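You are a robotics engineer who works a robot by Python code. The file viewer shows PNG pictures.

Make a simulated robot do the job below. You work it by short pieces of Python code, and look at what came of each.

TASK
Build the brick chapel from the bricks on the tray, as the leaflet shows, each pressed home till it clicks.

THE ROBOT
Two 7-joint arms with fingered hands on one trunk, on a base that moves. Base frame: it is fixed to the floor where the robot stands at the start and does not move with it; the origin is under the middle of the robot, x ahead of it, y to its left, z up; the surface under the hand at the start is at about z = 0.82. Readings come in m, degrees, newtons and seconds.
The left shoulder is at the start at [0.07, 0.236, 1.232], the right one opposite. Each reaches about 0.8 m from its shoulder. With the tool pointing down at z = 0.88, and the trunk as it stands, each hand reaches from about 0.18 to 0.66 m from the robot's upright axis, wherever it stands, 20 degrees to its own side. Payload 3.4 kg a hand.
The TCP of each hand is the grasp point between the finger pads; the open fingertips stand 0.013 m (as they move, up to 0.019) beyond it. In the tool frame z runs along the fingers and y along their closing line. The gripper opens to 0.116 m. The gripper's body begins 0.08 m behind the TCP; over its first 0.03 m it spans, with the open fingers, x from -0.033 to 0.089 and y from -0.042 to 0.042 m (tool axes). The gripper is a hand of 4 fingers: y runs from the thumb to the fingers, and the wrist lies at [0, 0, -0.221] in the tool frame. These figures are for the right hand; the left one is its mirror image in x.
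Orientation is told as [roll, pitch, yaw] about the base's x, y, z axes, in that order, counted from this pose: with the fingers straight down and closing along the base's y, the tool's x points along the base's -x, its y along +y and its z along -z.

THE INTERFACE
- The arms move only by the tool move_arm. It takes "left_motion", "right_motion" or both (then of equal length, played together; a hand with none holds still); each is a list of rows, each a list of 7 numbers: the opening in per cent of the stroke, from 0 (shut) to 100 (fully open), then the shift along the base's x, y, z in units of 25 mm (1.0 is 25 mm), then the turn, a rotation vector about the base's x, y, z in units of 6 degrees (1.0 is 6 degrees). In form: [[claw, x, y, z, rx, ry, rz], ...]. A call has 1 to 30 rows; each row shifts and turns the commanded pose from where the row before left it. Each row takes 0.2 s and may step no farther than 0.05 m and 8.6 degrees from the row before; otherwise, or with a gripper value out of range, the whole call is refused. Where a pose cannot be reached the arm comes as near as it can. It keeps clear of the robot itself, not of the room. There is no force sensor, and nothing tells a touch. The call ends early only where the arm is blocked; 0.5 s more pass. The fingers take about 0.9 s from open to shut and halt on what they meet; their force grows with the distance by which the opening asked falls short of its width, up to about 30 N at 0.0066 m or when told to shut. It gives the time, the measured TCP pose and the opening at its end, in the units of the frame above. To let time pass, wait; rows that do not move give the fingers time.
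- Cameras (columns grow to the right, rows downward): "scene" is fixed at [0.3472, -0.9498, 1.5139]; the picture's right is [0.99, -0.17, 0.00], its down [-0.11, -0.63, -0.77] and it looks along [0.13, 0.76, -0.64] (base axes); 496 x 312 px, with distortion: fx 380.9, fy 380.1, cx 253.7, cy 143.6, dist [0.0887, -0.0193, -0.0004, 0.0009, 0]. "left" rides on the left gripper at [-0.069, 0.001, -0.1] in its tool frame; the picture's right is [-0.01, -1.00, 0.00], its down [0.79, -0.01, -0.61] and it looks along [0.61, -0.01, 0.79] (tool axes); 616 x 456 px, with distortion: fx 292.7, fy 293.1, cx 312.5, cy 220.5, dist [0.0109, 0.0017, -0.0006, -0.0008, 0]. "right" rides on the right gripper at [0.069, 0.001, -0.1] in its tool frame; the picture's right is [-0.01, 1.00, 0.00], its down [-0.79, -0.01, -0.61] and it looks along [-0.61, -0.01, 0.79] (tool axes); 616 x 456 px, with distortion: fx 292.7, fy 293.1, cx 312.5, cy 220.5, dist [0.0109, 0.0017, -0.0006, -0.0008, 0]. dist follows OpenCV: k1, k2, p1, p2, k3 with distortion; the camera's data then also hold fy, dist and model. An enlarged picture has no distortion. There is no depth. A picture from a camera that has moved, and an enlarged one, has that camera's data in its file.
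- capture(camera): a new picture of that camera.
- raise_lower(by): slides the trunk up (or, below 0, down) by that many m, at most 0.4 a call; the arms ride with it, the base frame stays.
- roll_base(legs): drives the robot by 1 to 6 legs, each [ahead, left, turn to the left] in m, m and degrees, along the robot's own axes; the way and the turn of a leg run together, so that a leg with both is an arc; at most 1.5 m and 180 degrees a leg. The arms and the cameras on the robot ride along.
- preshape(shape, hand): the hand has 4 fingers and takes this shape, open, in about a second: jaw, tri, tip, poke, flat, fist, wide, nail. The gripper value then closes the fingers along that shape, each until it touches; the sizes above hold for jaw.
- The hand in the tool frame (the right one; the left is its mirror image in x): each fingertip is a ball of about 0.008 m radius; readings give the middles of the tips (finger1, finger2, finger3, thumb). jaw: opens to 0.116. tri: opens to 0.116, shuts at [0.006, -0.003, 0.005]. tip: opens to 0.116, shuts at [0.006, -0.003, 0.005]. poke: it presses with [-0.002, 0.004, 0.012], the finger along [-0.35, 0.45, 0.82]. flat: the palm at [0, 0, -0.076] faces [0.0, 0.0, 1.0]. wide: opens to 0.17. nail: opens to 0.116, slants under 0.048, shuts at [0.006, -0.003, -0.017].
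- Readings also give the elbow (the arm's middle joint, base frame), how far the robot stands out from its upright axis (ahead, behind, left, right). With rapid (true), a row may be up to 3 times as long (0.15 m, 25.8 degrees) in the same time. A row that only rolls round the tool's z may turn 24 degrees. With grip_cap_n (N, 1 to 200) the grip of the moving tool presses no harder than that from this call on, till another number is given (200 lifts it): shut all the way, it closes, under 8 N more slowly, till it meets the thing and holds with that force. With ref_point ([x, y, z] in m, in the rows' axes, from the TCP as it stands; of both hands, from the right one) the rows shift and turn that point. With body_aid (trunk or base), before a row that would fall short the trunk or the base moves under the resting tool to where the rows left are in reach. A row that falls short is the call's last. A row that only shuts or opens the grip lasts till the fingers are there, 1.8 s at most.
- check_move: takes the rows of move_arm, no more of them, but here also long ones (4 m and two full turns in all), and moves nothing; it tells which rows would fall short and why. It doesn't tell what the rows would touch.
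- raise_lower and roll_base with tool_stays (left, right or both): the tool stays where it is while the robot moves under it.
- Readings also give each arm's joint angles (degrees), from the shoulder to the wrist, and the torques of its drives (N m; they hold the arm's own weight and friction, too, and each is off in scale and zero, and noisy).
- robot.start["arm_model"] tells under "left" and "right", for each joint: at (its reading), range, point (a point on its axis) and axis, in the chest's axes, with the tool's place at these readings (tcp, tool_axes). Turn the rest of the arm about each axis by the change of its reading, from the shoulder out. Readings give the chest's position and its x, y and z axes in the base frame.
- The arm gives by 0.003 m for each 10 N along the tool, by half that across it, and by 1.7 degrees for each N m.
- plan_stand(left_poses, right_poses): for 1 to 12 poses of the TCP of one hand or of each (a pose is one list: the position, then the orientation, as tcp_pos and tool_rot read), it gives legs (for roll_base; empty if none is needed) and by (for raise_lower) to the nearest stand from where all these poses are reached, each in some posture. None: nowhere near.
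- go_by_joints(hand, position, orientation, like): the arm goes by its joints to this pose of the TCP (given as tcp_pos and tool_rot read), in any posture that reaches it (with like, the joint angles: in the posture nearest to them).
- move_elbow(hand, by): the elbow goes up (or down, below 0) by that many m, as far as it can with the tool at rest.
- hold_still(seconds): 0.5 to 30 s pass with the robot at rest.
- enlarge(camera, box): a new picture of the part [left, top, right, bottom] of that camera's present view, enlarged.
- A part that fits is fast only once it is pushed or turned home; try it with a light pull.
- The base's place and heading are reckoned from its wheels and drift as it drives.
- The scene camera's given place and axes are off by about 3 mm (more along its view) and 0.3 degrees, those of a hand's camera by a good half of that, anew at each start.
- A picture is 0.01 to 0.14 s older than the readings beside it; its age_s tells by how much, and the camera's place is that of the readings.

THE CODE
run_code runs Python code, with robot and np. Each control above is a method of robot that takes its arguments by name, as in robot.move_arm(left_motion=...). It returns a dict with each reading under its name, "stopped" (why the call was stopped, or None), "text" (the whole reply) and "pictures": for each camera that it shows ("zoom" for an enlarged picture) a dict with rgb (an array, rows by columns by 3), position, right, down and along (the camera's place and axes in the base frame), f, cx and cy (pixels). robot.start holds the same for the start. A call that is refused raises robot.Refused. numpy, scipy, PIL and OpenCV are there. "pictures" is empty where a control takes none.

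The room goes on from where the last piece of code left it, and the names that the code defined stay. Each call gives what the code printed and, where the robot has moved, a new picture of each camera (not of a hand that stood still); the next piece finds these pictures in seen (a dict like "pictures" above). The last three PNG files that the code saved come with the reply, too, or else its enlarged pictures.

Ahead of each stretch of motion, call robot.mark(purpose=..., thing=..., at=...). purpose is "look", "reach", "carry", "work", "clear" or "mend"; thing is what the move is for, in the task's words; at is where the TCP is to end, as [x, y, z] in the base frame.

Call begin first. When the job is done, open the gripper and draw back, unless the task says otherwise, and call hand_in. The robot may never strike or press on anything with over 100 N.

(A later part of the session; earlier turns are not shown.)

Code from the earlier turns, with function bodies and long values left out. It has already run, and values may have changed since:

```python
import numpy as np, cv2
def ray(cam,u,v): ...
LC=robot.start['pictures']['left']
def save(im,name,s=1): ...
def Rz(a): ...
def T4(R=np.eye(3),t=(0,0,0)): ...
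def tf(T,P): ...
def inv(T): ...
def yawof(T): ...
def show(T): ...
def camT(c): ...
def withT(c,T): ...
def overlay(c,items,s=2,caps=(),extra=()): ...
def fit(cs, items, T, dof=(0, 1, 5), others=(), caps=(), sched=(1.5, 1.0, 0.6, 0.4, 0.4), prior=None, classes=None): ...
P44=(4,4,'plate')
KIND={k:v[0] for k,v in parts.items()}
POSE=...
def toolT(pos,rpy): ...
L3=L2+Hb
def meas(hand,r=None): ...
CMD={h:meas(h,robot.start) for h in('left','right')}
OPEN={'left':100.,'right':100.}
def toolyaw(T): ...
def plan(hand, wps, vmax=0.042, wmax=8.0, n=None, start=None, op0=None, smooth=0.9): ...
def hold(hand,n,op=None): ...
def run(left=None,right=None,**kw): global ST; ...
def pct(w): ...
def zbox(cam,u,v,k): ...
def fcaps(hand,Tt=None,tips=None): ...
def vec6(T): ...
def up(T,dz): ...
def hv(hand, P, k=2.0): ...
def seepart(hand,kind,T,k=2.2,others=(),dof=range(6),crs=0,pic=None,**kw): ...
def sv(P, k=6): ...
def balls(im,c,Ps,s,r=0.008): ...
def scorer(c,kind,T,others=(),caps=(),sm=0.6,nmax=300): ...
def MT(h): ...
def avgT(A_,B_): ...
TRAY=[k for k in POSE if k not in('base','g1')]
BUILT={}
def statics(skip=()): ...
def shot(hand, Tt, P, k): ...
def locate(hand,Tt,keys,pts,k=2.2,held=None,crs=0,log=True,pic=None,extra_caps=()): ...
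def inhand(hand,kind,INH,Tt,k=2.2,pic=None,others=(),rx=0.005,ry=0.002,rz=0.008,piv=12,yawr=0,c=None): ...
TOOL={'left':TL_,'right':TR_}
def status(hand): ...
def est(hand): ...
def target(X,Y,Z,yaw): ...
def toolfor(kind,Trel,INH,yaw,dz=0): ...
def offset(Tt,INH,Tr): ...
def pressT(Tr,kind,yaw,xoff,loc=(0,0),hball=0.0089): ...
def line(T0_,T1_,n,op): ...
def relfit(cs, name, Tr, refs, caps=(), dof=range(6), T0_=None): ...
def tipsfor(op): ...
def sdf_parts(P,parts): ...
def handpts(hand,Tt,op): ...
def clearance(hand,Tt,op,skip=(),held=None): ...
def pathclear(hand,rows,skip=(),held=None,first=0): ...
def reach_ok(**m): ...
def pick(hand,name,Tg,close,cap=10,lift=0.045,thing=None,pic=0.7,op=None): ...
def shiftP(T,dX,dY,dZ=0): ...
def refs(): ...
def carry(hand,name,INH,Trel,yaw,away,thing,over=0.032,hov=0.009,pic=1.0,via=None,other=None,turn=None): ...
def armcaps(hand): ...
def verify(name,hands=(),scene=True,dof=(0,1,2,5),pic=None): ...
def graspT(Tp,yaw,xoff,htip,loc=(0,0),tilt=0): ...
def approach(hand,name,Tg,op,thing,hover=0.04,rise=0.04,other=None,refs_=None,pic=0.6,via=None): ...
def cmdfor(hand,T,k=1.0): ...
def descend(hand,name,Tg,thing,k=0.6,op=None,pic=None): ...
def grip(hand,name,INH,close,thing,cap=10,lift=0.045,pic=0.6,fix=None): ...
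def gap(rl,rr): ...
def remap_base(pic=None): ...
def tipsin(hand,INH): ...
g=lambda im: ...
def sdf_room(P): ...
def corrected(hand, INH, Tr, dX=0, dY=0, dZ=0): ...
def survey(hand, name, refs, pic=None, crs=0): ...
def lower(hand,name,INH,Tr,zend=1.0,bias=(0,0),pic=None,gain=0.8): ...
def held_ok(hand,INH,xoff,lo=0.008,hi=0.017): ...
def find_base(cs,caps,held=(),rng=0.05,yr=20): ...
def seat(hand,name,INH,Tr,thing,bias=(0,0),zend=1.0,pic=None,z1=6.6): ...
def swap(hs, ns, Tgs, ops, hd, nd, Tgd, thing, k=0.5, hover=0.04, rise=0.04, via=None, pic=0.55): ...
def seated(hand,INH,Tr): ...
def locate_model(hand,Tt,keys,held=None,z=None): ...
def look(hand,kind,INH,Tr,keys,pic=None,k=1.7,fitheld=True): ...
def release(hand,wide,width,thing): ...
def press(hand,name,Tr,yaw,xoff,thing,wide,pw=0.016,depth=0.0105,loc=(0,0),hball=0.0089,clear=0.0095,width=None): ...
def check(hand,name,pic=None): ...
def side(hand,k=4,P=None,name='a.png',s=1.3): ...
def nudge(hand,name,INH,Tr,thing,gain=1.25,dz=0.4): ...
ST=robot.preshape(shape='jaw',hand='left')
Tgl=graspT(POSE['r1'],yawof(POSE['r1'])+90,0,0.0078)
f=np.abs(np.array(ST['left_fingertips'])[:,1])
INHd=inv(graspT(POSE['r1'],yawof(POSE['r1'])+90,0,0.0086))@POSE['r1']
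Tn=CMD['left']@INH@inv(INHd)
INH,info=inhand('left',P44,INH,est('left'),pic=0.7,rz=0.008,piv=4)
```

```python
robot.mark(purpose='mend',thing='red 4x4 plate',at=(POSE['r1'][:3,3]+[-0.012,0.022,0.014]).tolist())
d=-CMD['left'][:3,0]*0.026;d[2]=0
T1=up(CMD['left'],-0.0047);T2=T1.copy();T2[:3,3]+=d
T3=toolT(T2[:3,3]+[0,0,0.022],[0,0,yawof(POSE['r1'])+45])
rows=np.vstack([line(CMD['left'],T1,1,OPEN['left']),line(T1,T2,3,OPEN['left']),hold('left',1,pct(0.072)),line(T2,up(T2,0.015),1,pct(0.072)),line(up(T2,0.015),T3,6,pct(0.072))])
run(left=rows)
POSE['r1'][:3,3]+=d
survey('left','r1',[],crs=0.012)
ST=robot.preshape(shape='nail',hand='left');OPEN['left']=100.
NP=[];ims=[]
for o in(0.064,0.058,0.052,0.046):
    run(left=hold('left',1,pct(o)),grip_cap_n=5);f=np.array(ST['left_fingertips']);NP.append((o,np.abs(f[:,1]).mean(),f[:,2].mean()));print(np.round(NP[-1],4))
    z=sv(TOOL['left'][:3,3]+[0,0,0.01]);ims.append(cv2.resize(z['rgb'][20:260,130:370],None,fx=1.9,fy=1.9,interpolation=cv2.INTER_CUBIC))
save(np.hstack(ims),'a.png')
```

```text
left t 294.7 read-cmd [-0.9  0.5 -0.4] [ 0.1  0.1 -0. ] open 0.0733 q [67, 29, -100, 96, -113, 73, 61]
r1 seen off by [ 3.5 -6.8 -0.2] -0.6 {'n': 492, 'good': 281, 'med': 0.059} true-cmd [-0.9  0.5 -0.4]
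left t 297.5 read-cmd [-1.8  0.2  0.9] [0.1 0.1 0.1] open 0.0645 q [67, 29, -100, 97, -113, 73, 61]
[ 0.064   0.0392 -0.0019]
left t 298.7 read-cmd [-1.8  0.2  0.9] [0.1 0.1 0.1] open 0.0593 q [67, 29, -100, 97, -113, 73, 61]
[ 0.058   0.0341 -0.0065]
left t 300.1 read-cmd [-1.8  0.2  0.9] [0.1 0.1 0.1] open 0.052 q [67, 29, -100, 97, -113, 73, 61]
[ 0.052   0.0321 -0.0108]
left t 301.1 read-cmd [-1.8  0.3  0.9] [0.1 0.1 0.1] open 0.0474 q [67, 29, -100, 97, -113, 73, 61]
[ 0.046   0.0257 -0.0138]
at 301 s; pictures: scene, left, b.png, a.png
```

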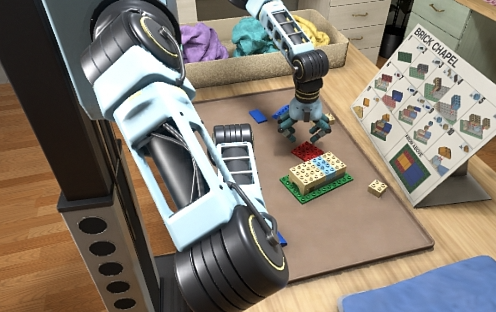

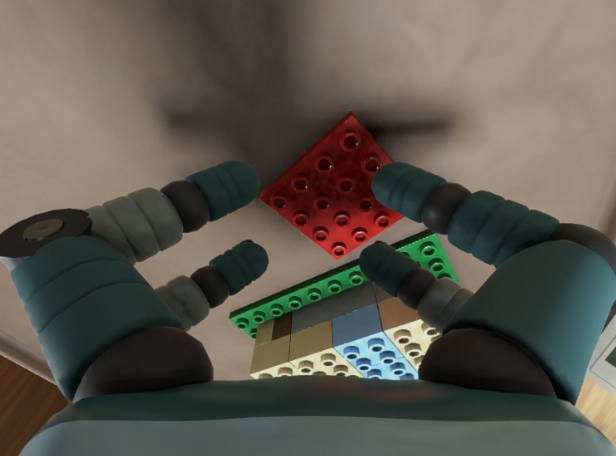

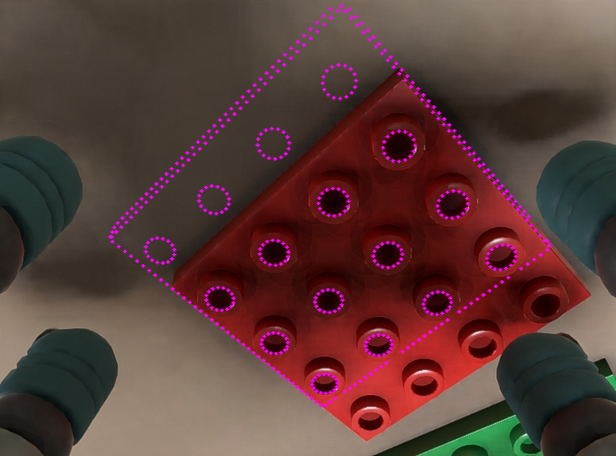

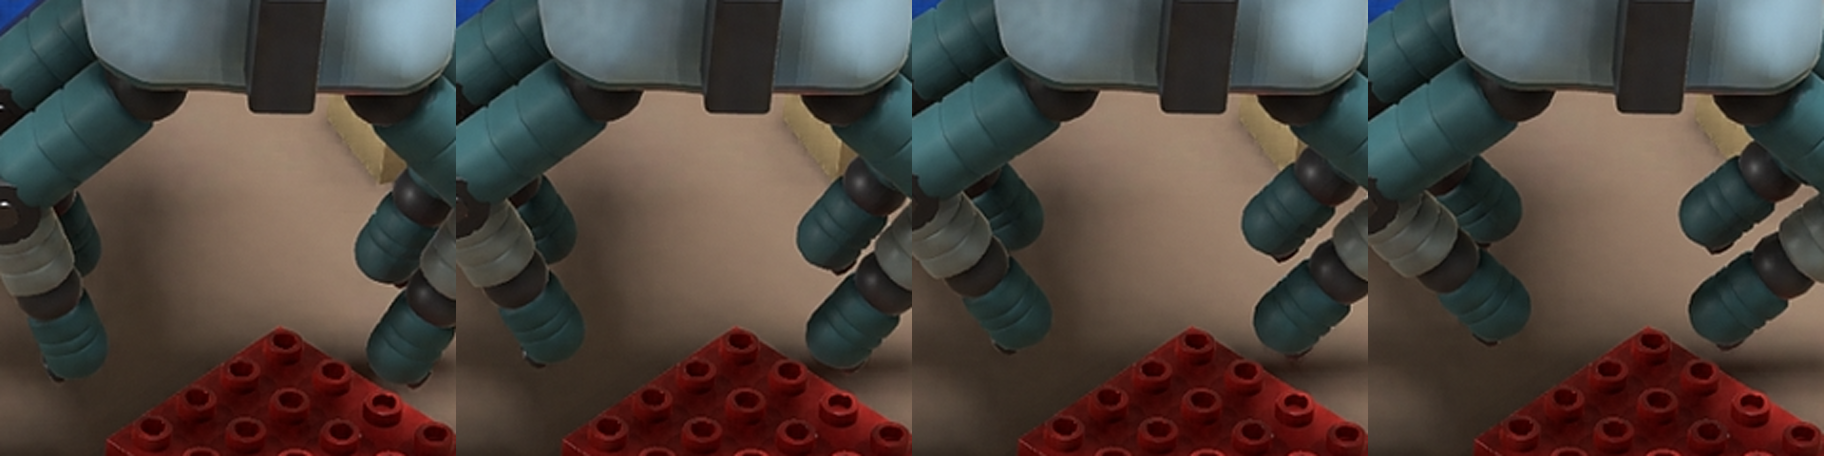

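```python
POSE['r1']=POSE['r1']@T4(t=(0,-0.022,0))
survey('left','r1',[],crs=0.008)
T,info=fit([sv(POSE['r1'][:3,3])],[(P44,np.eye(4))],POSE['r1'],others=statics(['r1']),caps=armcaps('left'),sched=(2.5,1.5,0.8,0.4));print(show(inv(POSE['r1'])@T),info)
if info['good']>0.7*info['n']: POSE['r1']=T
print(show(inv(POSE['base'])@POSE['r1']))
ct=withT(LC,MT('left'))
for nm,u,v in[('tip',235,184),('dj',184,204),('mj',42,232)]:
    d=ray(ct,np.array(float(u)),np.array(float(v)));print(nm,np.round(ct['position']+d*(-0.019-ct['position'][0])/d[0],4))
print(ST['left_fingertips'])
Tg=graspT(POSE['r1'],yawof(POSE['r1'])+45,0,0.0095)
P=tf(Tg,[[x,s*y,0.005-dz] for x in(-0.019,0.019) for s in(-1,1) for y,dz in[(0.0375,0),(0.047,0.013)]])
print(np.round(tf(inv(POSE['base']),P)*1000),np.round(sdf_parts(P,statics(['r1']))[0]*1000-8,1))
Tt=est('left');z=sv(tf(Tt,[0,-0.03,-0.012]));f=shot('left',Tt,tf(Tt,[0.019,0.028,-0.012]),6)
save(np.hstack([cv2.resize(z['rgb'][96:216,168:328],None,fx=3.8,fy=3.8,interpolation=cv2.INTER_CUBIC)[:456],f['rgb']]),'a.png')
```

```text
r1 seen off by [-0.8 -1.8  0.4] -0.7 {'n': 356, 'good': 348, 'med': 0.043} true-cmd [-0.9  2.1  0.5]
[-0.87 -2.04 0.00]mm rpy[0.00 0.00 -0.67] {'n': 420, 'good': 364, 'med': 0.107}
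[45.04 95.97 0.00]mm rpy[0.00 0.00 11.68]
tip [-0.019   0.027  -0.0153]
dj [-0.019   0.0398 -0.0276]
mj [-0.019   0.072  -0.0414]
[[-0.0191, 0.0252, -0.0147], [0.0189, 0.0258, -0.0135], [0.0186, -0.0252, -0.0146], [-0.0184, -0.0267, -0.0126]]
[[ 87.  91.   9.]
 [ 95.  86.  22.]
 [ 24. 132.   9.]
 [ 16. 138.  22.]
 [ 66.  59.   9.]
 [ 74.  54.  22.]
 [  3. 101.   9.]
 [ -5. 106.  22.]] [36.2 36.3 76.8 83.4  4.3  7.6 45.1 52.5]
at 301 s; pictures: a.png
```

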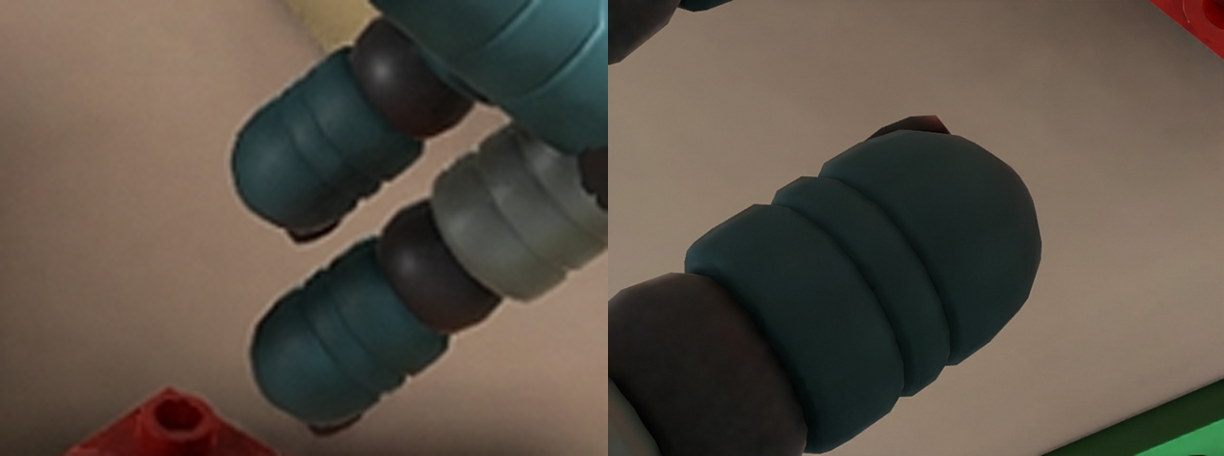

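```python
TOOL['left']=est('left');survey('left','r1',[])
Tg=toolT(POSE['r1'][:3,3]+[0,0,0.0068],[0,0,yawof(POSE['r1'])+45]);Tc=cmdfor('left',Tg,0.8)
robot.mark(purpose='mend',thing='red 4x4 plate',at=Tg[:3,3].tolist())
run(left=np.vstack([hold('left',1,pct(0.065)),line(CMD['left'],up(Tc,0.014),2,pct(0.065)),line(up(Tc,0.014),Tc,3,pct(0.065))]))
INH,info=inhand('left',P44,inv(Tg)@POSE['r1'],est('left'));tipsin('left',INH);print(ST['left_fingertips'])
run(left=[[pct(0.058),0,0,-4.5/25,0,0,0],[pct(0.051),0,0,-4.0/25,0,0,0],[pct(0.051),0,0,0,0,0,0]],grip_cap_n=25)
INH,info=inhand('left',P44,up(INH,-0.005),est('left'),rz=0.006,piv=0,yawr=3);tipsin('left',INH);print(ST['left_fingertips'])
Tt=POSE['r1']@inv(INH);z=sv(Tt[:3,3]+[0,0,0.005]);f=shot('left',Tt,tf(Tt,[0,0,-0.005]),2.2)
save(np.hstack([cv2.resize(z['rgb'][66:246,118:378],None,fx=2.55,fy=2.55,interpolation=cv2.INTER_CUBIC)[:456],f['rgb']]),'a.png')
```

```text
r1 seen off by [-1.3  0.4  0.4] -0.0 {'n': 350, 'good': 334, 'med': 0.04} true-cmd [-0.5 -0.1  0.5]
left t 303.0 read-cmd [-0.3 -0.8  0.9] [ 0.1 -0.3  0.1] open 0.0653 q [65, 23, -100, 88, -114, 70, 59]
in tool [-0.53 -0.03 7.92]mm rpy[-179.92 -0.20 -134.83] {'n': 397, 'good': 385, 'med': 0.045}
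tips in brick frame [[-15.6, 41.0, 10.1], [-42.5, 14.7, 9.7], [14.8, -41.7, 10.1], [41.4, -15.1, 9.6]]
[[-0.0186, 0.0399, -0.0023], [0.019, 0.0404, -0.0019], [0.0186, -0.0399, -0.0021], [-0.019, -0.0401, -0.0015]]
left t 304.2 read-cmd [-0.8  0.1  3.5] [0.1 0.1 0.2] open 0.0568 q [64, 22, -100, 86, -114, 70, 59]
in tool [-0.42 -0.07 1.52]mm rpy[179.93 -0.17 -134.58] {'n': 329, 'good': 321, 'med': 0.045}
tips in brick frame [[-10.1, 36.3, 8.9], [-36.6, 8.0, 9.8], [8.4, -36.6, 10.8], [37.3, -10.8, 8.8]]
[[-0.0192, 0.0326, -0.0074], [0.0195, 0.0316, -0.0084], [0.0197, -0.0318, -0.0093], [-0.0189, -0.0342, -0.0072]]
at 304 s; pictures: scene, left, a.png
```

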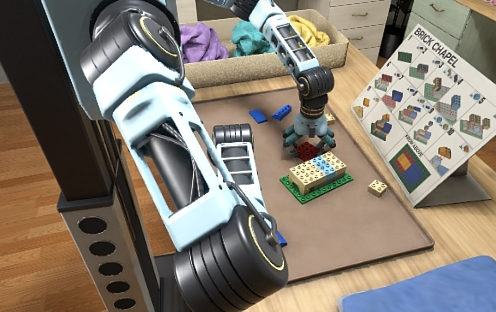

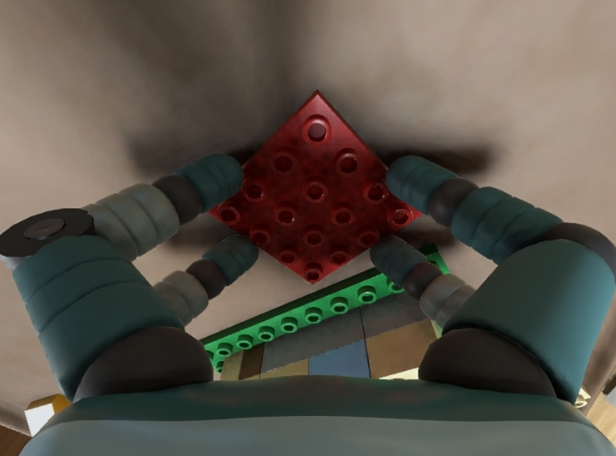

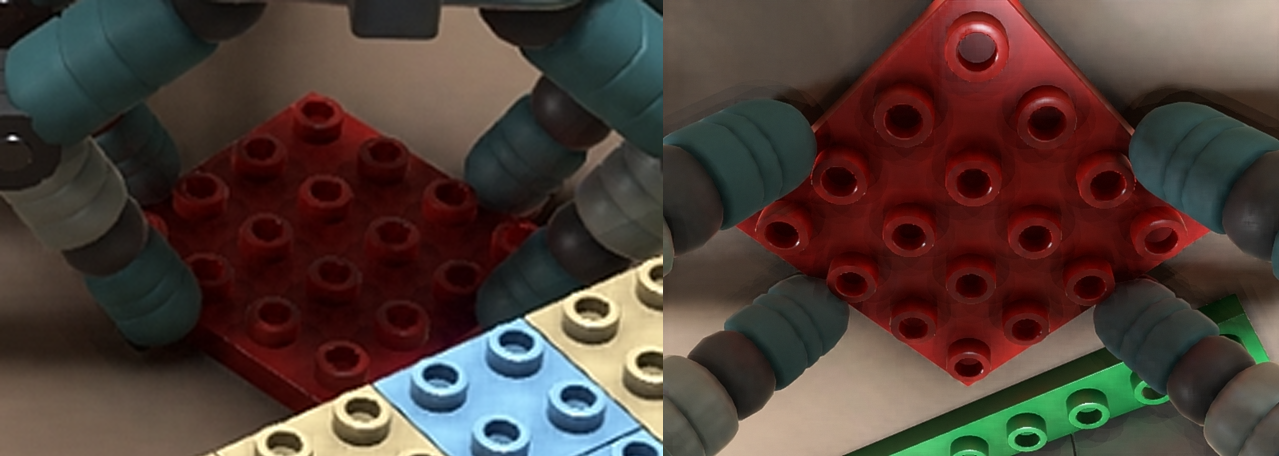

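```python
run(left=[[pct(0.040),0,0,-2/25,0,0,0],[pct(0.040),0,0,0,0,0,0],[pct(0.040),0,0,0,0,0,0]],grip_cap_n=30)
INH,info=inhand('left',P44,INH,est('left'),rz=0.006,piv=0,yawr=3);tipsin('left',INH);print(ST['left_fingertips'])
robot.mark(purpose='carry',thing='red 4x4 plate',at=tf(POSE['base'],[0.032,0,L3+0.005]).tolist())
run(left=line(CMD['left'],up(CMD['left'],0.013),3,OPEN['left']))
INH,info=inhand('left',P44,INH,est('left'),pic=0.8,rz=0.009,piv=4,yawr=3);tipsin('left',INH);print(ST['left_fingertips'],show(est('left')@INH))
```

```text
left t 305.0 read-cmd [-2.  -1.3  4.8] [ 0.1 -0.   0.2] open 0.0545 q [64, 22, -100, 86, -114, 69, 58]
in tool [-0.42 0.47 0.52]mm rpy[179.92 -0.17 -134.60] {'n': 319, 'good': 305, 'med': 0.048}
tips in brick frame [[-10.4, 36.1, 9.3], [-36.4, 8.2, 9.9], [8.2, -35.5, 10.2], [37.1, -9.9, 9.4]]
[[-0.0189, 0.0332, -0.0088], [0.0193, 0.0321, -0.0095], [0.0191, -0.0303, -0.0097], [-0.0195, -0.0329, -0.0088]]
left t 306.2 read-cmd [-0.5 -0.3  0.4] [-0.   0.   0.2] open 0.0527 q [65, 23, -100, 88, -114, 70, 59]
in tool [-0.55 -0.26 2.47]mm rpy[-179.68 0.02 -134.76] {'n': 290, 'good': 279, 'med': 0.041}
tips in brick frame [[-9.3, 34.9, 11.9], [-36.0, 7.9, 13.2], [7.3, -34.7, 12.8], [34.3, -9.3, 13.3]]
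[[-0.0187, 0.0309, -0.0096], [0.0192, 0.0308, -0.0108], [0.019, -0.0299, -0.0101], [-0.0181, -0.0312, -0.0108]] [622.85 -195.80 832.26]mm rpy[0.33 -0.02 33.22]
at 306 s; pictures: scene, left, a.png
```

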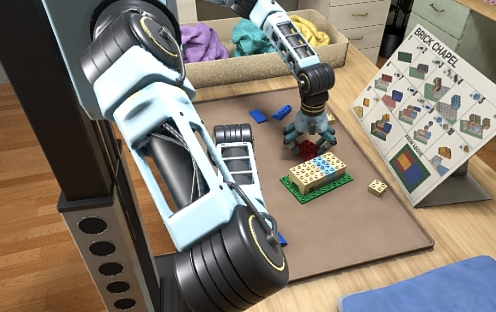

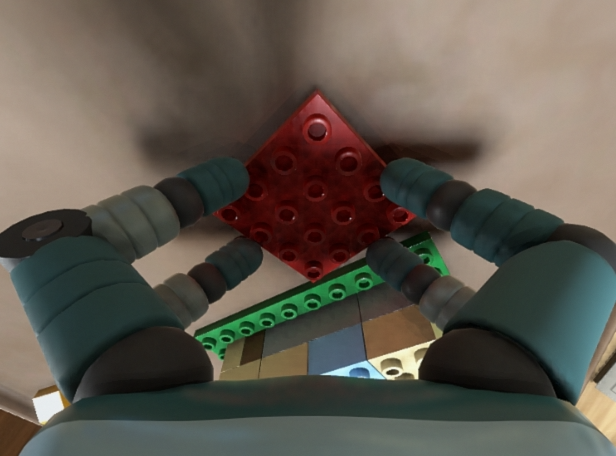

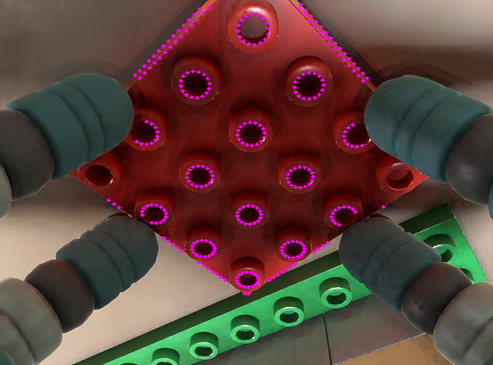

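```python
print(ST['text'])
c=robot.capture(camera='left')['pictures']['left'];save(c['rgb'],'a.png',1.6)
c=sv([0.56,-0.27,0.84],2.6);save(c['rgb'],'b.png',1.6)
c=robot.capture(camera='right')['pictures']['right'];save(c['rgb'],'c.png',1.6)
for k in TRAY: print(k,show(POSE[k]))
print(show(POSE['base']))
```

```text
time: 306.2
left_tcp_pos: [0.6253, -0.1976, 0.835]
left_tool_rot: [0.0, 0.0, 78.3]
left_opening: 0.0527
left_shape: nail
left_fingertips: [[-0.0187, 0.0309, -0.0096], [0.0192, 0.0308, -0.0108], [0.019, -0.0299, -0.0101], [-0.0181, -0.0312, -0.0108]]
left_joint angles: [64.8, 23.1, -99.9, 87.8, -113.9, 70.5, 59.1]
left_joint torques: [13.57, -0.11, 6.23, 2.13, 0.04, 0.19, -0.31]
left_elbow: [0.503, 0.0577, 1.1683]
right_tcp_pos: [0.3971, -0.4334, 0.8647]
right_tool_rot: [0.1, 0.3, 27.9]
right_opening: 0.0732
right_shape: jaw
right_fingertips: [[0.0187, 0.0444, 0.0048], [-0.0194, 0.0441, 0.0054], [-0.019, -0.0447, 0.0046], [0.0191, -0.0444, 0.0054]]
right_joint angles: [39.0, 63.1, -96.5, 142.0, -146.1, 79.0, 148.4]
right_joint torques: [4.29, 3.59, 2.41, 3.44, 0.01, -0.03, 0.04]
right_elbow: [0.3644, -0.7238, 1.1683]
left joints allow a turn about the tool's z of: [230.0, -120.0]
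trunk travel left (down, up): [-0.794, 0.146]
robot x, y, heading: [0.2008, -0.2576, 0.1]
stands out: [0.504, 0.263, 0.384, 0.53]
chest position: [0.2014, -0.2583, 1.2879]
chest axes: [[1.0, 0.0022, -0.0021], [-0.0022, 1.0, 0.0007], [0.0021, -0.0007, 1.0]]
ta [704.02 -72.44 825.38]mm rpy[0.00 0.00 10.16]
t22 [749.24 -362.06 825.38]mm rpy[0.00 0.00 34.90]
lb3 [409.48 -520.97 825.38]mm rpy[0.00 0.00 39.57]
r1 [622.54 -196.00 825.38]mm rpy[0.00 0.00 33.24]
r2 [395.67 -429.53 825.38]mm rpy[0.00 0.00 27.88]
s1 [593.87 -5.19 825.38]mm rpy[0.00 0.00 -135.69]
s2 [472.56 -454.79 825.38]mm rpy[0.00 0.00 110.58]
bt [518.41 -6.83 825.38]mm rpy[0.00 0.00 107.90]
o1 [400.93 -90.26 825.38]mm rpy[0.00 0.00 68.26]
o2 [380.88 -352.45 825.38]mm rpy[0.00 0.00 -164.46]
ot [438.30 -349.97 825.38]mm rpy[0.00 0.00 31.97]
[615.92 -301.81 825.38]mm rpy[0.00 0.00 21.56]
at 306 s; pictures: a.png, b.png, c.png
```

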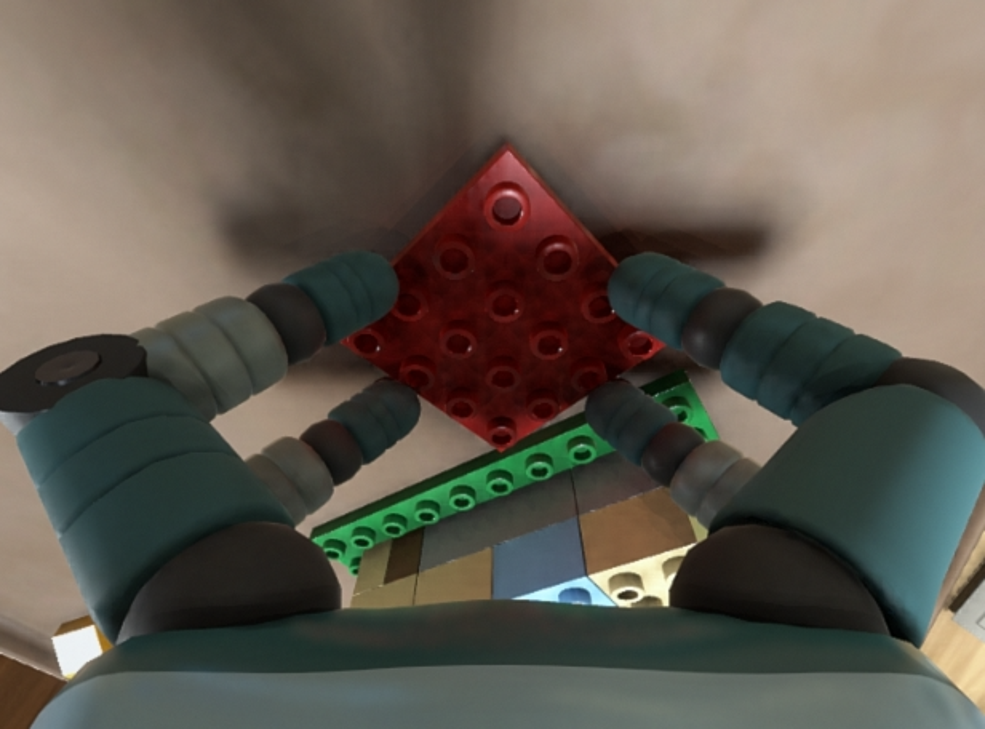

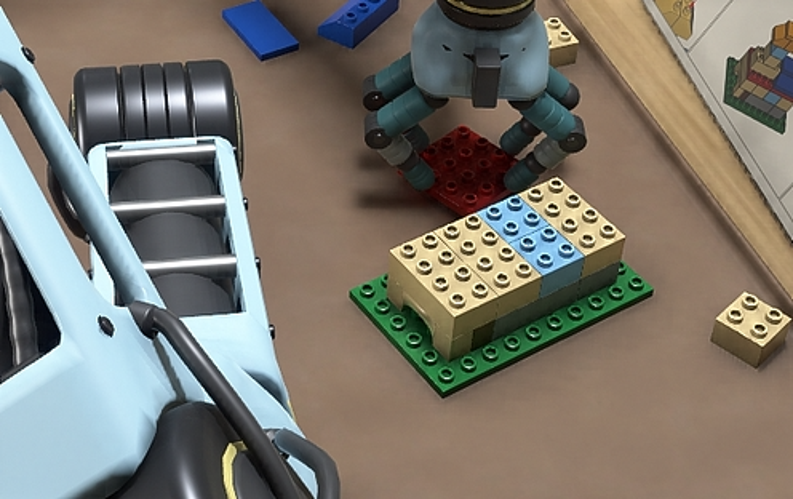

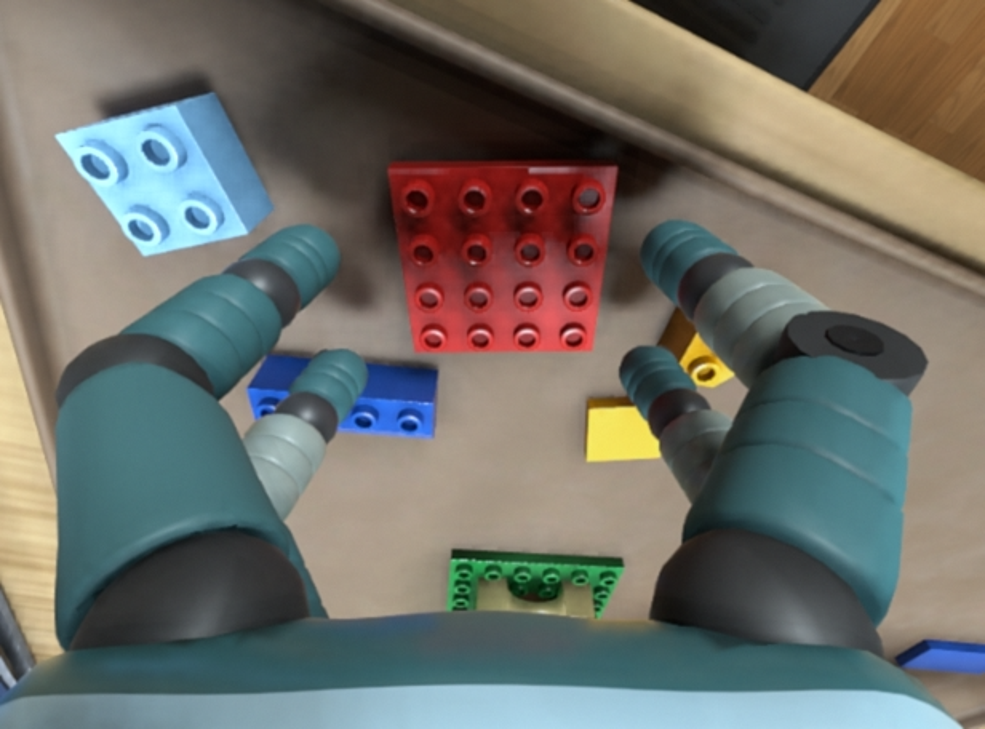

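```python
c0=withT(LC,MT('left'))
for uv in [(300,315),(75,365),(700,320),(975,385),(370,283),(640,283)]:
    d=ray(c0,*(np.array(uv)/1.6)) if ray.__code__.co_argcount==3 else ray(c0,np.array(uv)/1.6)
    d=np.array(d).ravel();p=c0['position'];t=(-0.019-p[0])/d[0];print(uv,np.round((p+t*d)*1000,1))
if 'r1' in TRAY: TRAY.remove('r1')
robot.mark(purpose='carry',thing='red 4x4 plate',at=up(CMD['left'],0.03)[:3,3].tolist())
run(left=plan('left',[(up(CMD['left'],0.006),None,0.15),(up(CMD['left'],0.03),None,0.3)]))
print(ST['left_fingertips'])
INH,i=inhand('left',KIND['r1'],INH,est('left'),pic=1.0);tipsin('left',INH)
```

```text
(300, 315) [-19.   40.1 -23.6]
(75, 365) [-19.   71.9 -39.8]
(700, 320) [-19.  -38.5 -24. ]
(975, 385) [-19.  -77.  -42.8]
(370, 283) [-19.   29.3 -10.5]
(640, 283) [-19.  -30.2  -9.2]
left t 307.9 read-cmd [-2.  -1.2  1.3] [0.  0.1 0.2] open 0.0522 q [67, 25, -98, 92, -112, 74, 60]
[[-0.0187, 0.0309, -0.0096], [0.0192, 0.0308, -0.0108], [0.019, -0.0299, -0.0101], [-0.019, -0.0303, -0.0099]]
in tool [-0.42 0.03 2.42]mm rpy[-179.41 0.26 -134.51] {'n': 294, 'good': 287, 'med': 0.047}
tips in brick frame [[-9.1, 34.8, 11.7], [-35.6, 7.7, 13.3], [7.8, -34.7, 12.8], [34.7, -7.9, 12.2]]
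at 308 s; pictures: scene, left, a.png
```

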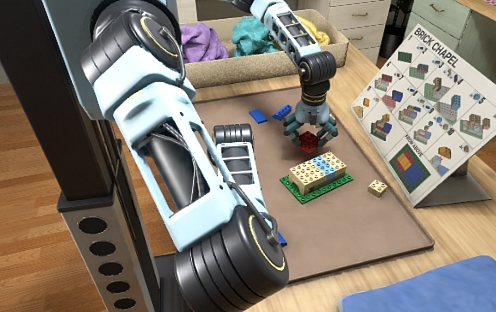

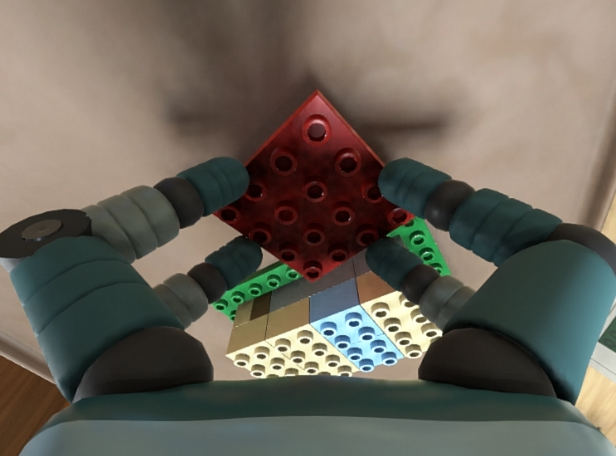

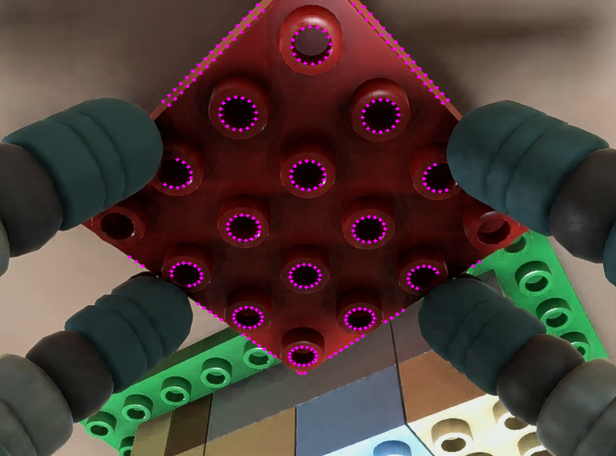

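```python
SHAPE={'left':'nail','right':'jaw'}
NT=np.array([[0,8,-17,46],[32,20,-15.5,46],[46,25.7,-13.8,46],[52,31,-10.5,34],[58,34.5,-6.5,27],[64,39.2,-1.9,20],[70,42.5,2.6,13],[76,46,5,11],[116,66,5,11]],float)
def njoints(f):
    s=np.sign(f[1]);ay=abs(f[1]);th=np.radians(np.interp(-f[2]*1000,-NT[::-1,2][1:],NT[::-1,3][1:]));k=np.clip((0.005-f[2])/0.015,0,1.2)
    dj=np.array([f[0],s*(ay+0.0163*np.sin(th)),f[2]-0.0163*np.cos(th)]);mj=np.array([f[0],s*(0.028+0.73*ay+0.012*k),-0.040-0.010*k])
    return dj,mj
fcaps_jaw=fcaps if 'fcaps_jaw' not in globals() else fcaps_jaw
handpts_jaw=handpts if 'handpts_jaw' not in globals() else handpts_jaw
def fcaps(hand,Tt=None,tips=None):
    if SHAPE[hand]!='nail': return fcaps_jaw(hand,Tt,tips)
    Tt=meas(hand) if Tt is None else Tt;cs=[]
    for f in (ST[hand+'_fingertips'] if tips is None else tips):
        f=np.array(f);s=np.sign(f[1]);dj,mj=njoints(f);kn=np.array([f[0],s*0.03,-0.080])
        cs+=[(tf(Tt,f),tf(Tt,dj),0.0098),(tf(Tt,dj),tf(Tt,mj),0.012),(tf(Tt,mj),tf(Tt,kn),0.015)]
    cs+=[(tf(Tt,[x,-0.04,-0.092]),tf(Tt,[x,0.04,-0.092]),0.014) for x in(-0.021,0.021)]
    return cs
HELDOP={}
def handpts(hand,Tt,op):
    if SHAPE[hand]!='nail': return handpts_jaw(hand,Tt,op)
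    w=max(op*1.16,HELDOP.get(hand,0));y=np.interp(w,NT[:,0],NT[:,1])/1000;z=np.interp(w,NT[:,0],NT[:,2])/1000;P=[];R=[]
    for x in(-0.019,0.019):
        for s in(-1,1):
            f=np.array([x,s*y,z]);dj,mj=njoints(f)
            for k in np.linspace(0,1,4): P.append(f+(dj-f)*k);R.append(0.008+0.001*k)
            for k in np.linspace(.2,1,5): P.append(dj+(mj-dj)*k);R.append(0.009+0.003*k)
    sx=1 if hand=='right' else -1
    for x in(-0.013,0.03,0.069):
        for y in(-0.022,0.022): P.append([sx*x,y,-0.1]);R.append(0.022)
    return tf(Tt,np.array(P)),np.array(R)
HELDOP['left']=52
remap_base()
kind=KIND['r1'];Th,Tr=toolfor(kind,target(32,0,L3,0),INH,66.6,0);print(show(Th),toolyaw(Th))
Ta=CMD['left'].copy();Ta[2,3]=Th[2,3]+0.022
Tv=shiftP(up(Th,0.010),0,6)
rows=plan('left',[(Ta,None,0.35),(shiftP(up(Th,0.022),0,12),None,0.45),(Tv,None,0.25)]);print(len(rows),pathclear('left',rows,held=(kind,INH)),reach_ok(left=rows))
robot.mark(purpose='carry',thing='red 4x4 plate',at=Th[:3,3].tolist())
run(left=rows)
INH,Tt=look('left',kind,INH,Tr,refs(),pic=1.4,k=1.4)
```

```text
plate moved [0.03 -0.03 0.00]mm rpy[0.00 0.00 -0.01] {'n': 2064, 'good': 1492, 'med': 0.114}
[645.59 -290.45 872.61]mm rpy[-179.77 -0.60 -112.97] 67.02728199859114
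10 (6.0, 'lb2', 9) True
left t 311.2 read-cmd [ 1.   0.2 -0.4] [ 0.  -0.2  0.4] open 0.0523 q [69, 8, -97, 76, -108, 75, 49]
in tool [-0.35 0.25 2.37]mm rpy[-179.24 0.26 -134.25] {'n': 321, 'good': 315, 'med': 0.044}
{'n': 1020, 'good': 818, 'med': 0.093} true-cmd [-0.2  0.5 -1.3] [-0.1 -0.1  0.4] OFFSET [-0.22 6.65 8.77]mm rpy[0.03 -0.10 0.13]
at 311 s; pictures: scene, left, a.png
```

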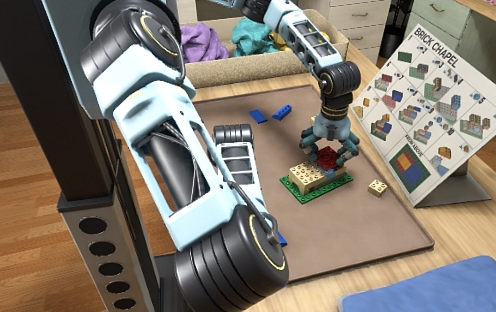

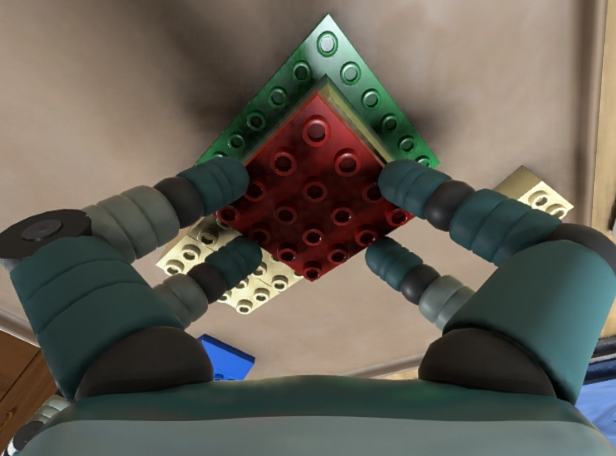

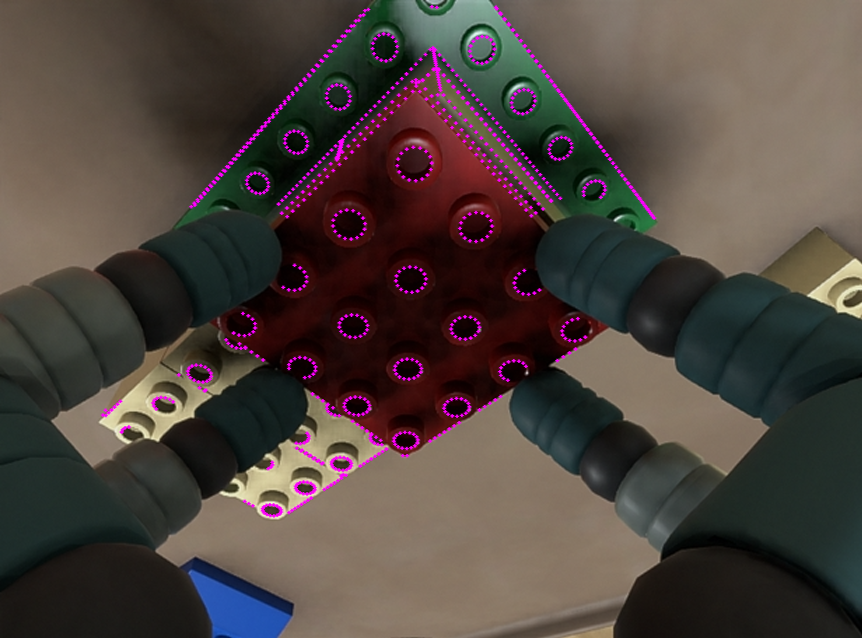

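```python
INH=seat('left','r1',INH,Tr,'red 4x4 plate',z1=6.0,pic=1.4)
print(seated('left',INH,Tr),ST['left_fingertips'])
```

```text
left t 312.0 read-cmd [-1.2  0.9 -0.1] [ 0.1 -0.   0.1] open 0.0523 q [69, 6, -97, 74, -108, 75, 48]
in tool [-0.36 0.24 2.40]mm rpy[-179.26 0.25 -134.24] {'n': 318, 'good': 312, 'med': 0.044}
{'n': 1180, 'good': 910, 'med': 0.091} true-cmd [-0.5  1.2 -0.6] [ 0.2 -0.   0. ] OFFSET [-0.02 0.77 6.68]mm rpy[0.12 -0.05 -0.39]
left t 312.9 read-cmd [0.8 0.1 2.8] [ 0.1 -0.   0.1] open 0.0523 q [68, 5, -97, 72, -108, 75, 47]
in tool [-0.34 0.22 2.37]mm rpy[-179.25 0.12 -134.24] {'n': 320, 'good': 316, 'med': 0.044}
{'n': 1156, 'good': 968, 'med': 0.11} true-cmd [0.4 1.1 3. ] [ 0.3 -0.2  0.1] OFFSET [0.78 -0.49 4.62]mm rpy[0.19 -0.17 -0.32]
False [[-0.0187, 0.0309, -0.0096], [0.0192, 0.0308, -0.0108], [0.019, -0.0299, -0.0101], [-0.019, -0.0303, -0.0099]]
at 313 s; pictures: scene, left, a.png
```

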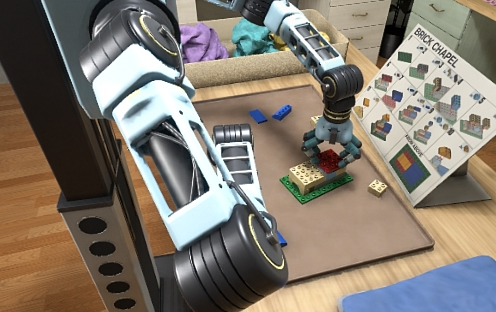

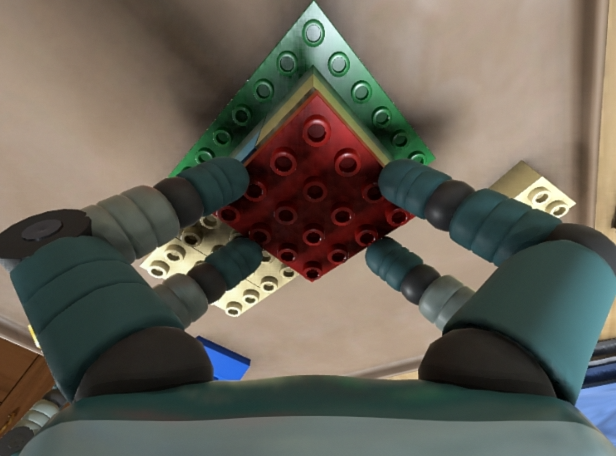

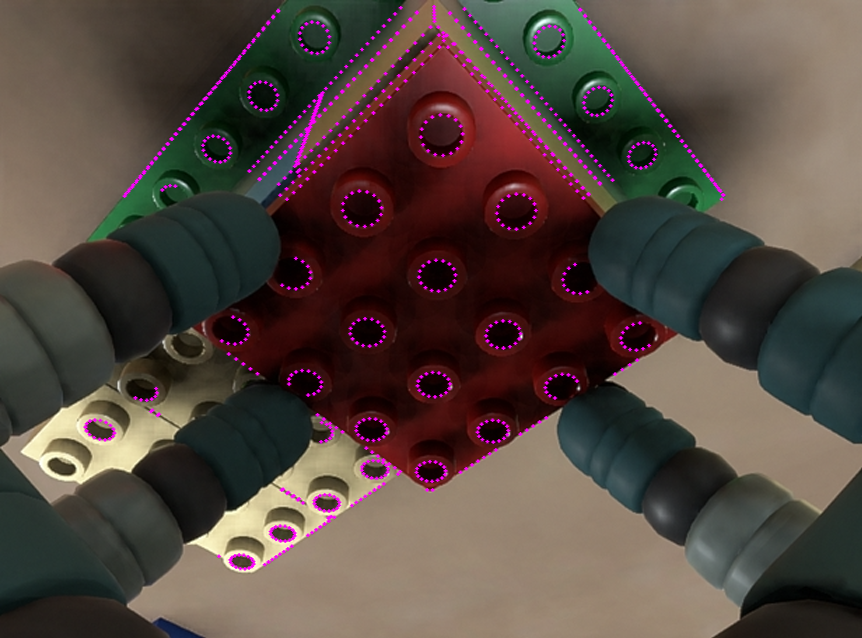

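```python
robot.mark(purpose='mend',thing='red 4x4 plate',at=((POSE['base']@Tr)@inv(INH))[:3,3].tolist())
T1=up(CMD['left'],0.0038);T2=shiftP(T1,-0.5,0.4);T2[:3,:3]=Rz(0.3)@T2[:3,:3]
run(left=np.vstack([line(CMD['left'],T1,1,OPEN['left']),line(T1,T2,1,OPEN['left'])]))
INH,Tt=look('left',kind,INH,Tr,refs(),k=1.4)
```

```text
left t 313.8 read-cmd [-0.   0.8  0.7] [0.2 0.1 0.2] open 0.0523 q [69, 6, -97, 73, -108, 75, 48]
in tool [-0.36 0.22 2.40]mm rpy[-179.24 0.18 -134.24] {'n': 318, 'good': 312, 'med': 0.042}
{'n': 1159, 'good': 963, 'med': 0.103} true-cmd [0.7 0.3 0.1] [0.2 0.  0.1] OFFSET [0.30 -0.91 5.47]mm rpy[0.23 -0.00 0.01]
at 314 s; pictures: scene, 748_zoom.png, 749_zoom.png, 750_zoom.png
```

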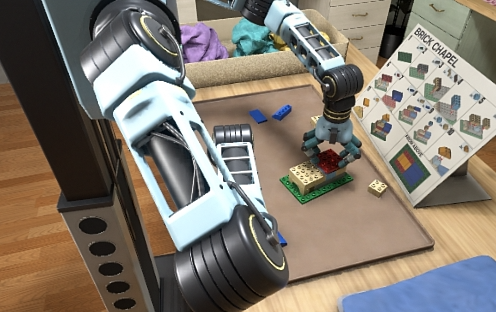

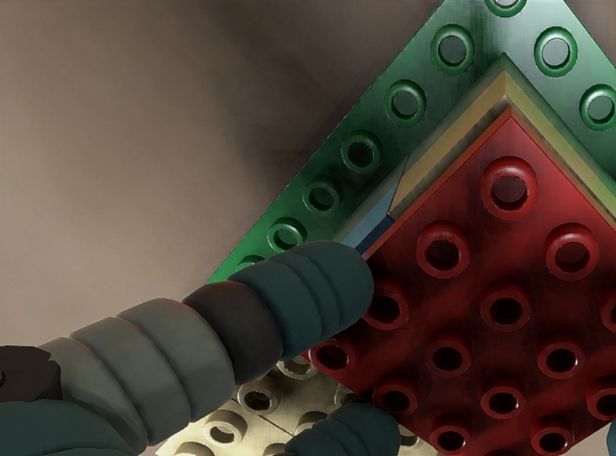

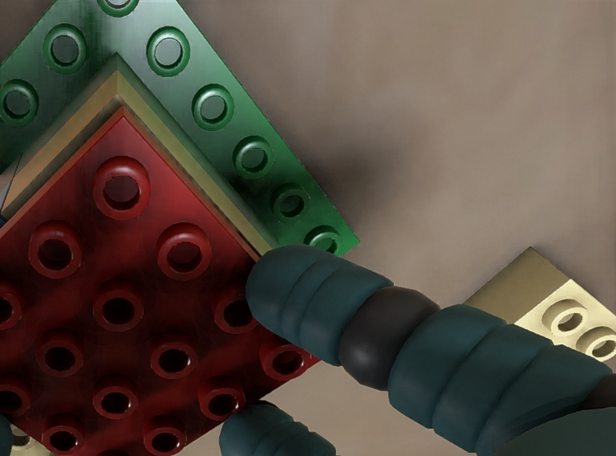

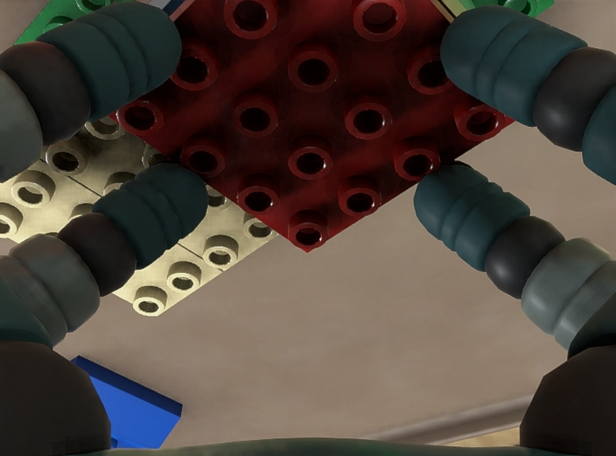

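```python
T1=shiftP(CMD['left'],-0.4,0.9,-0.4)
run(left=line(CMD['left'],T1,1,OPEN['left']))
INH,Tt=look('left',kind,INH,Tr,refs(),k=1.4,pic=1)
v=vec6(offset(TOOL['left'],INH,Tr))*1000
if np.abs(v[:2]).max()<0.6:
    INH=lower('left','r1',INH,Tr,zend=1.5,pic=1.2,gain=0.6)
    print(seated('left',INH,Tr))
```

```text
left t 314.2 read-cmd [-0.2  0.3  1. ] [0.2 0.1 0.2] open 0.0523 q [69, 6, -97, 73, -108, 75, 48]
in tool [-0.35 0.22 2.39]mm rpy[-179.27 0.19 -134.25] {'n': 320, 'good': 316, 'med': 0.048}
{'n': 1162, 'good': 907, 'med': 0.097} true-cmd [ 0.7 -0.3  0.8] [0.2 0.1 0.2] OFFSET [-0.35 -0.51 5.77]mm rpy[0.16 0.10 0.10]
left t 314.9 read-cmd [1.1 0.7 3.8] [ 0.1 -0.   0.3] open 0.0523 q [68, 6, -97, 73, -108, 75, 48]
in tool [-0.37 0.22 2.35]mm rpy[-179.33 0.19 -134.27] {'n': 320, 'good': 304, 'med': 0.051}
{'n': 1176, 'good': 912, 'med': 0.092} true-cmd [0.9 0.9 3.5] [0.2 0.1 0.3] OFFSET [0.53 0.84 4.28]mm rpy[0.09 0.06 0.18]
False
at 315 s; pictures: scene, a.png
```

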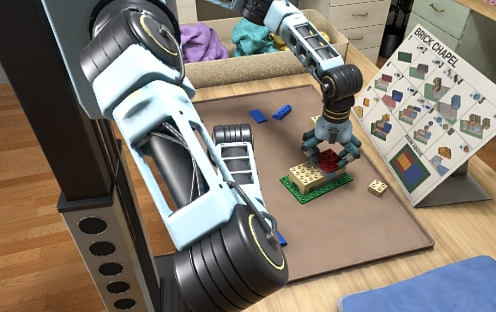

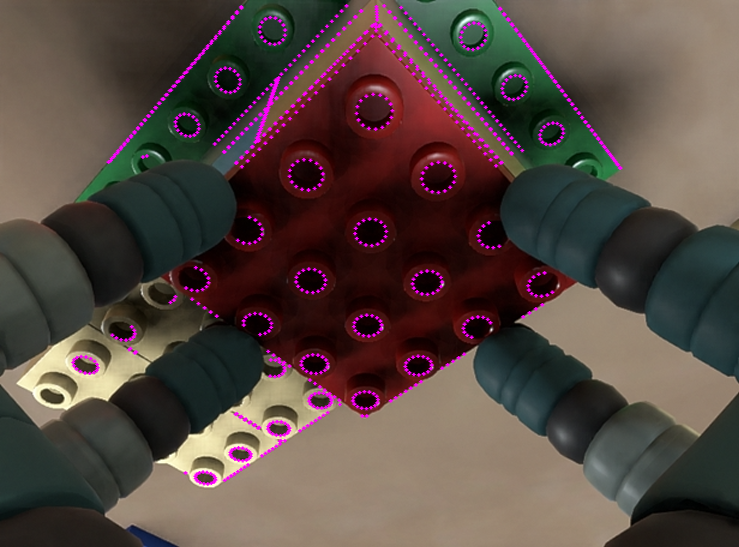

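```python
def both(hand,name,INH,Tr,pic=None,k=1.3):
    Tt=TOOL[hand];P=(POSE['base']@Tr)[:3,3];caps=fcaps(hand,Tt)+armcaps('left' if hand=='right' else 'right')
    cs=[sv(P+[0,0,-0.005],6),shot(hand,Tt,P+[0,0,0.0],k)]
    its=[(KIND[j],POSE[j] if j not in BUILT else POSE['base']@BUILT[j]) for j in refs()];T=Tt@INH;out=[]
    for c,dof in zip(cs,[(0,1,5),range(6)]):
        C=T4(t=P);D,info=fit([c],[(a,inv(C)@b) for a,b in its],C,dof=dof,caps=caps,others=[(KIND[name],T)],sched=(1.5,1,0.6,0.4,0.4));D=D@inv(C);print(show(inv(C)@D@C),info)
        out.append(withT(c,inv(D)@camT(c)))
    for cc,dof in [(out[:1],(0,1,5)),(out[1:],range(6)),(out,range(6))]:
        T2,info=fit(cc,[(KIND[name],np.eye(4))],T,dof=dof,others=its,caps=caps,sched=(1.5,1,0.6,0.4,0.4))
        print(show(offset(T2,np.eye(4),Tr)),info)
    if pic: save(overlay(out[0],[(KIND[name],T2)]+its,pic,caps),'a.png');save(out[0]['rgb'],'b.png',pic)
    return T2
T2=both('left','r1',INH,Tr,pic=2.5)
```

```text
[-0.11 -0.18 0.00]mm rpy[0.00 0.00 0.05] {'n': 1171, 'good': 839, 'med': 0.121}
[0.03 0.03 -0.11]mm rpy[0.00 0.09 0.02] {'n': 807, 'good': 565, 'med': 0.144}
[0.27 0.71 4.28]mm rpy[0.09 0.06 0.15] {'n': 310, 'good': 257, 'med': 0.12}
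[0.50 0.89 4.38]mm rpy[0.21 0.06 0.05] {'n': 349, 'good': 320, 'med': 0.077}
[0.38 0.77 4.17]mm rpy[0.00 0.08 0.12] {'n': 660, 'good': 568, 'med': 0.094}
at 315 s; pictures: a.png, b.png
```

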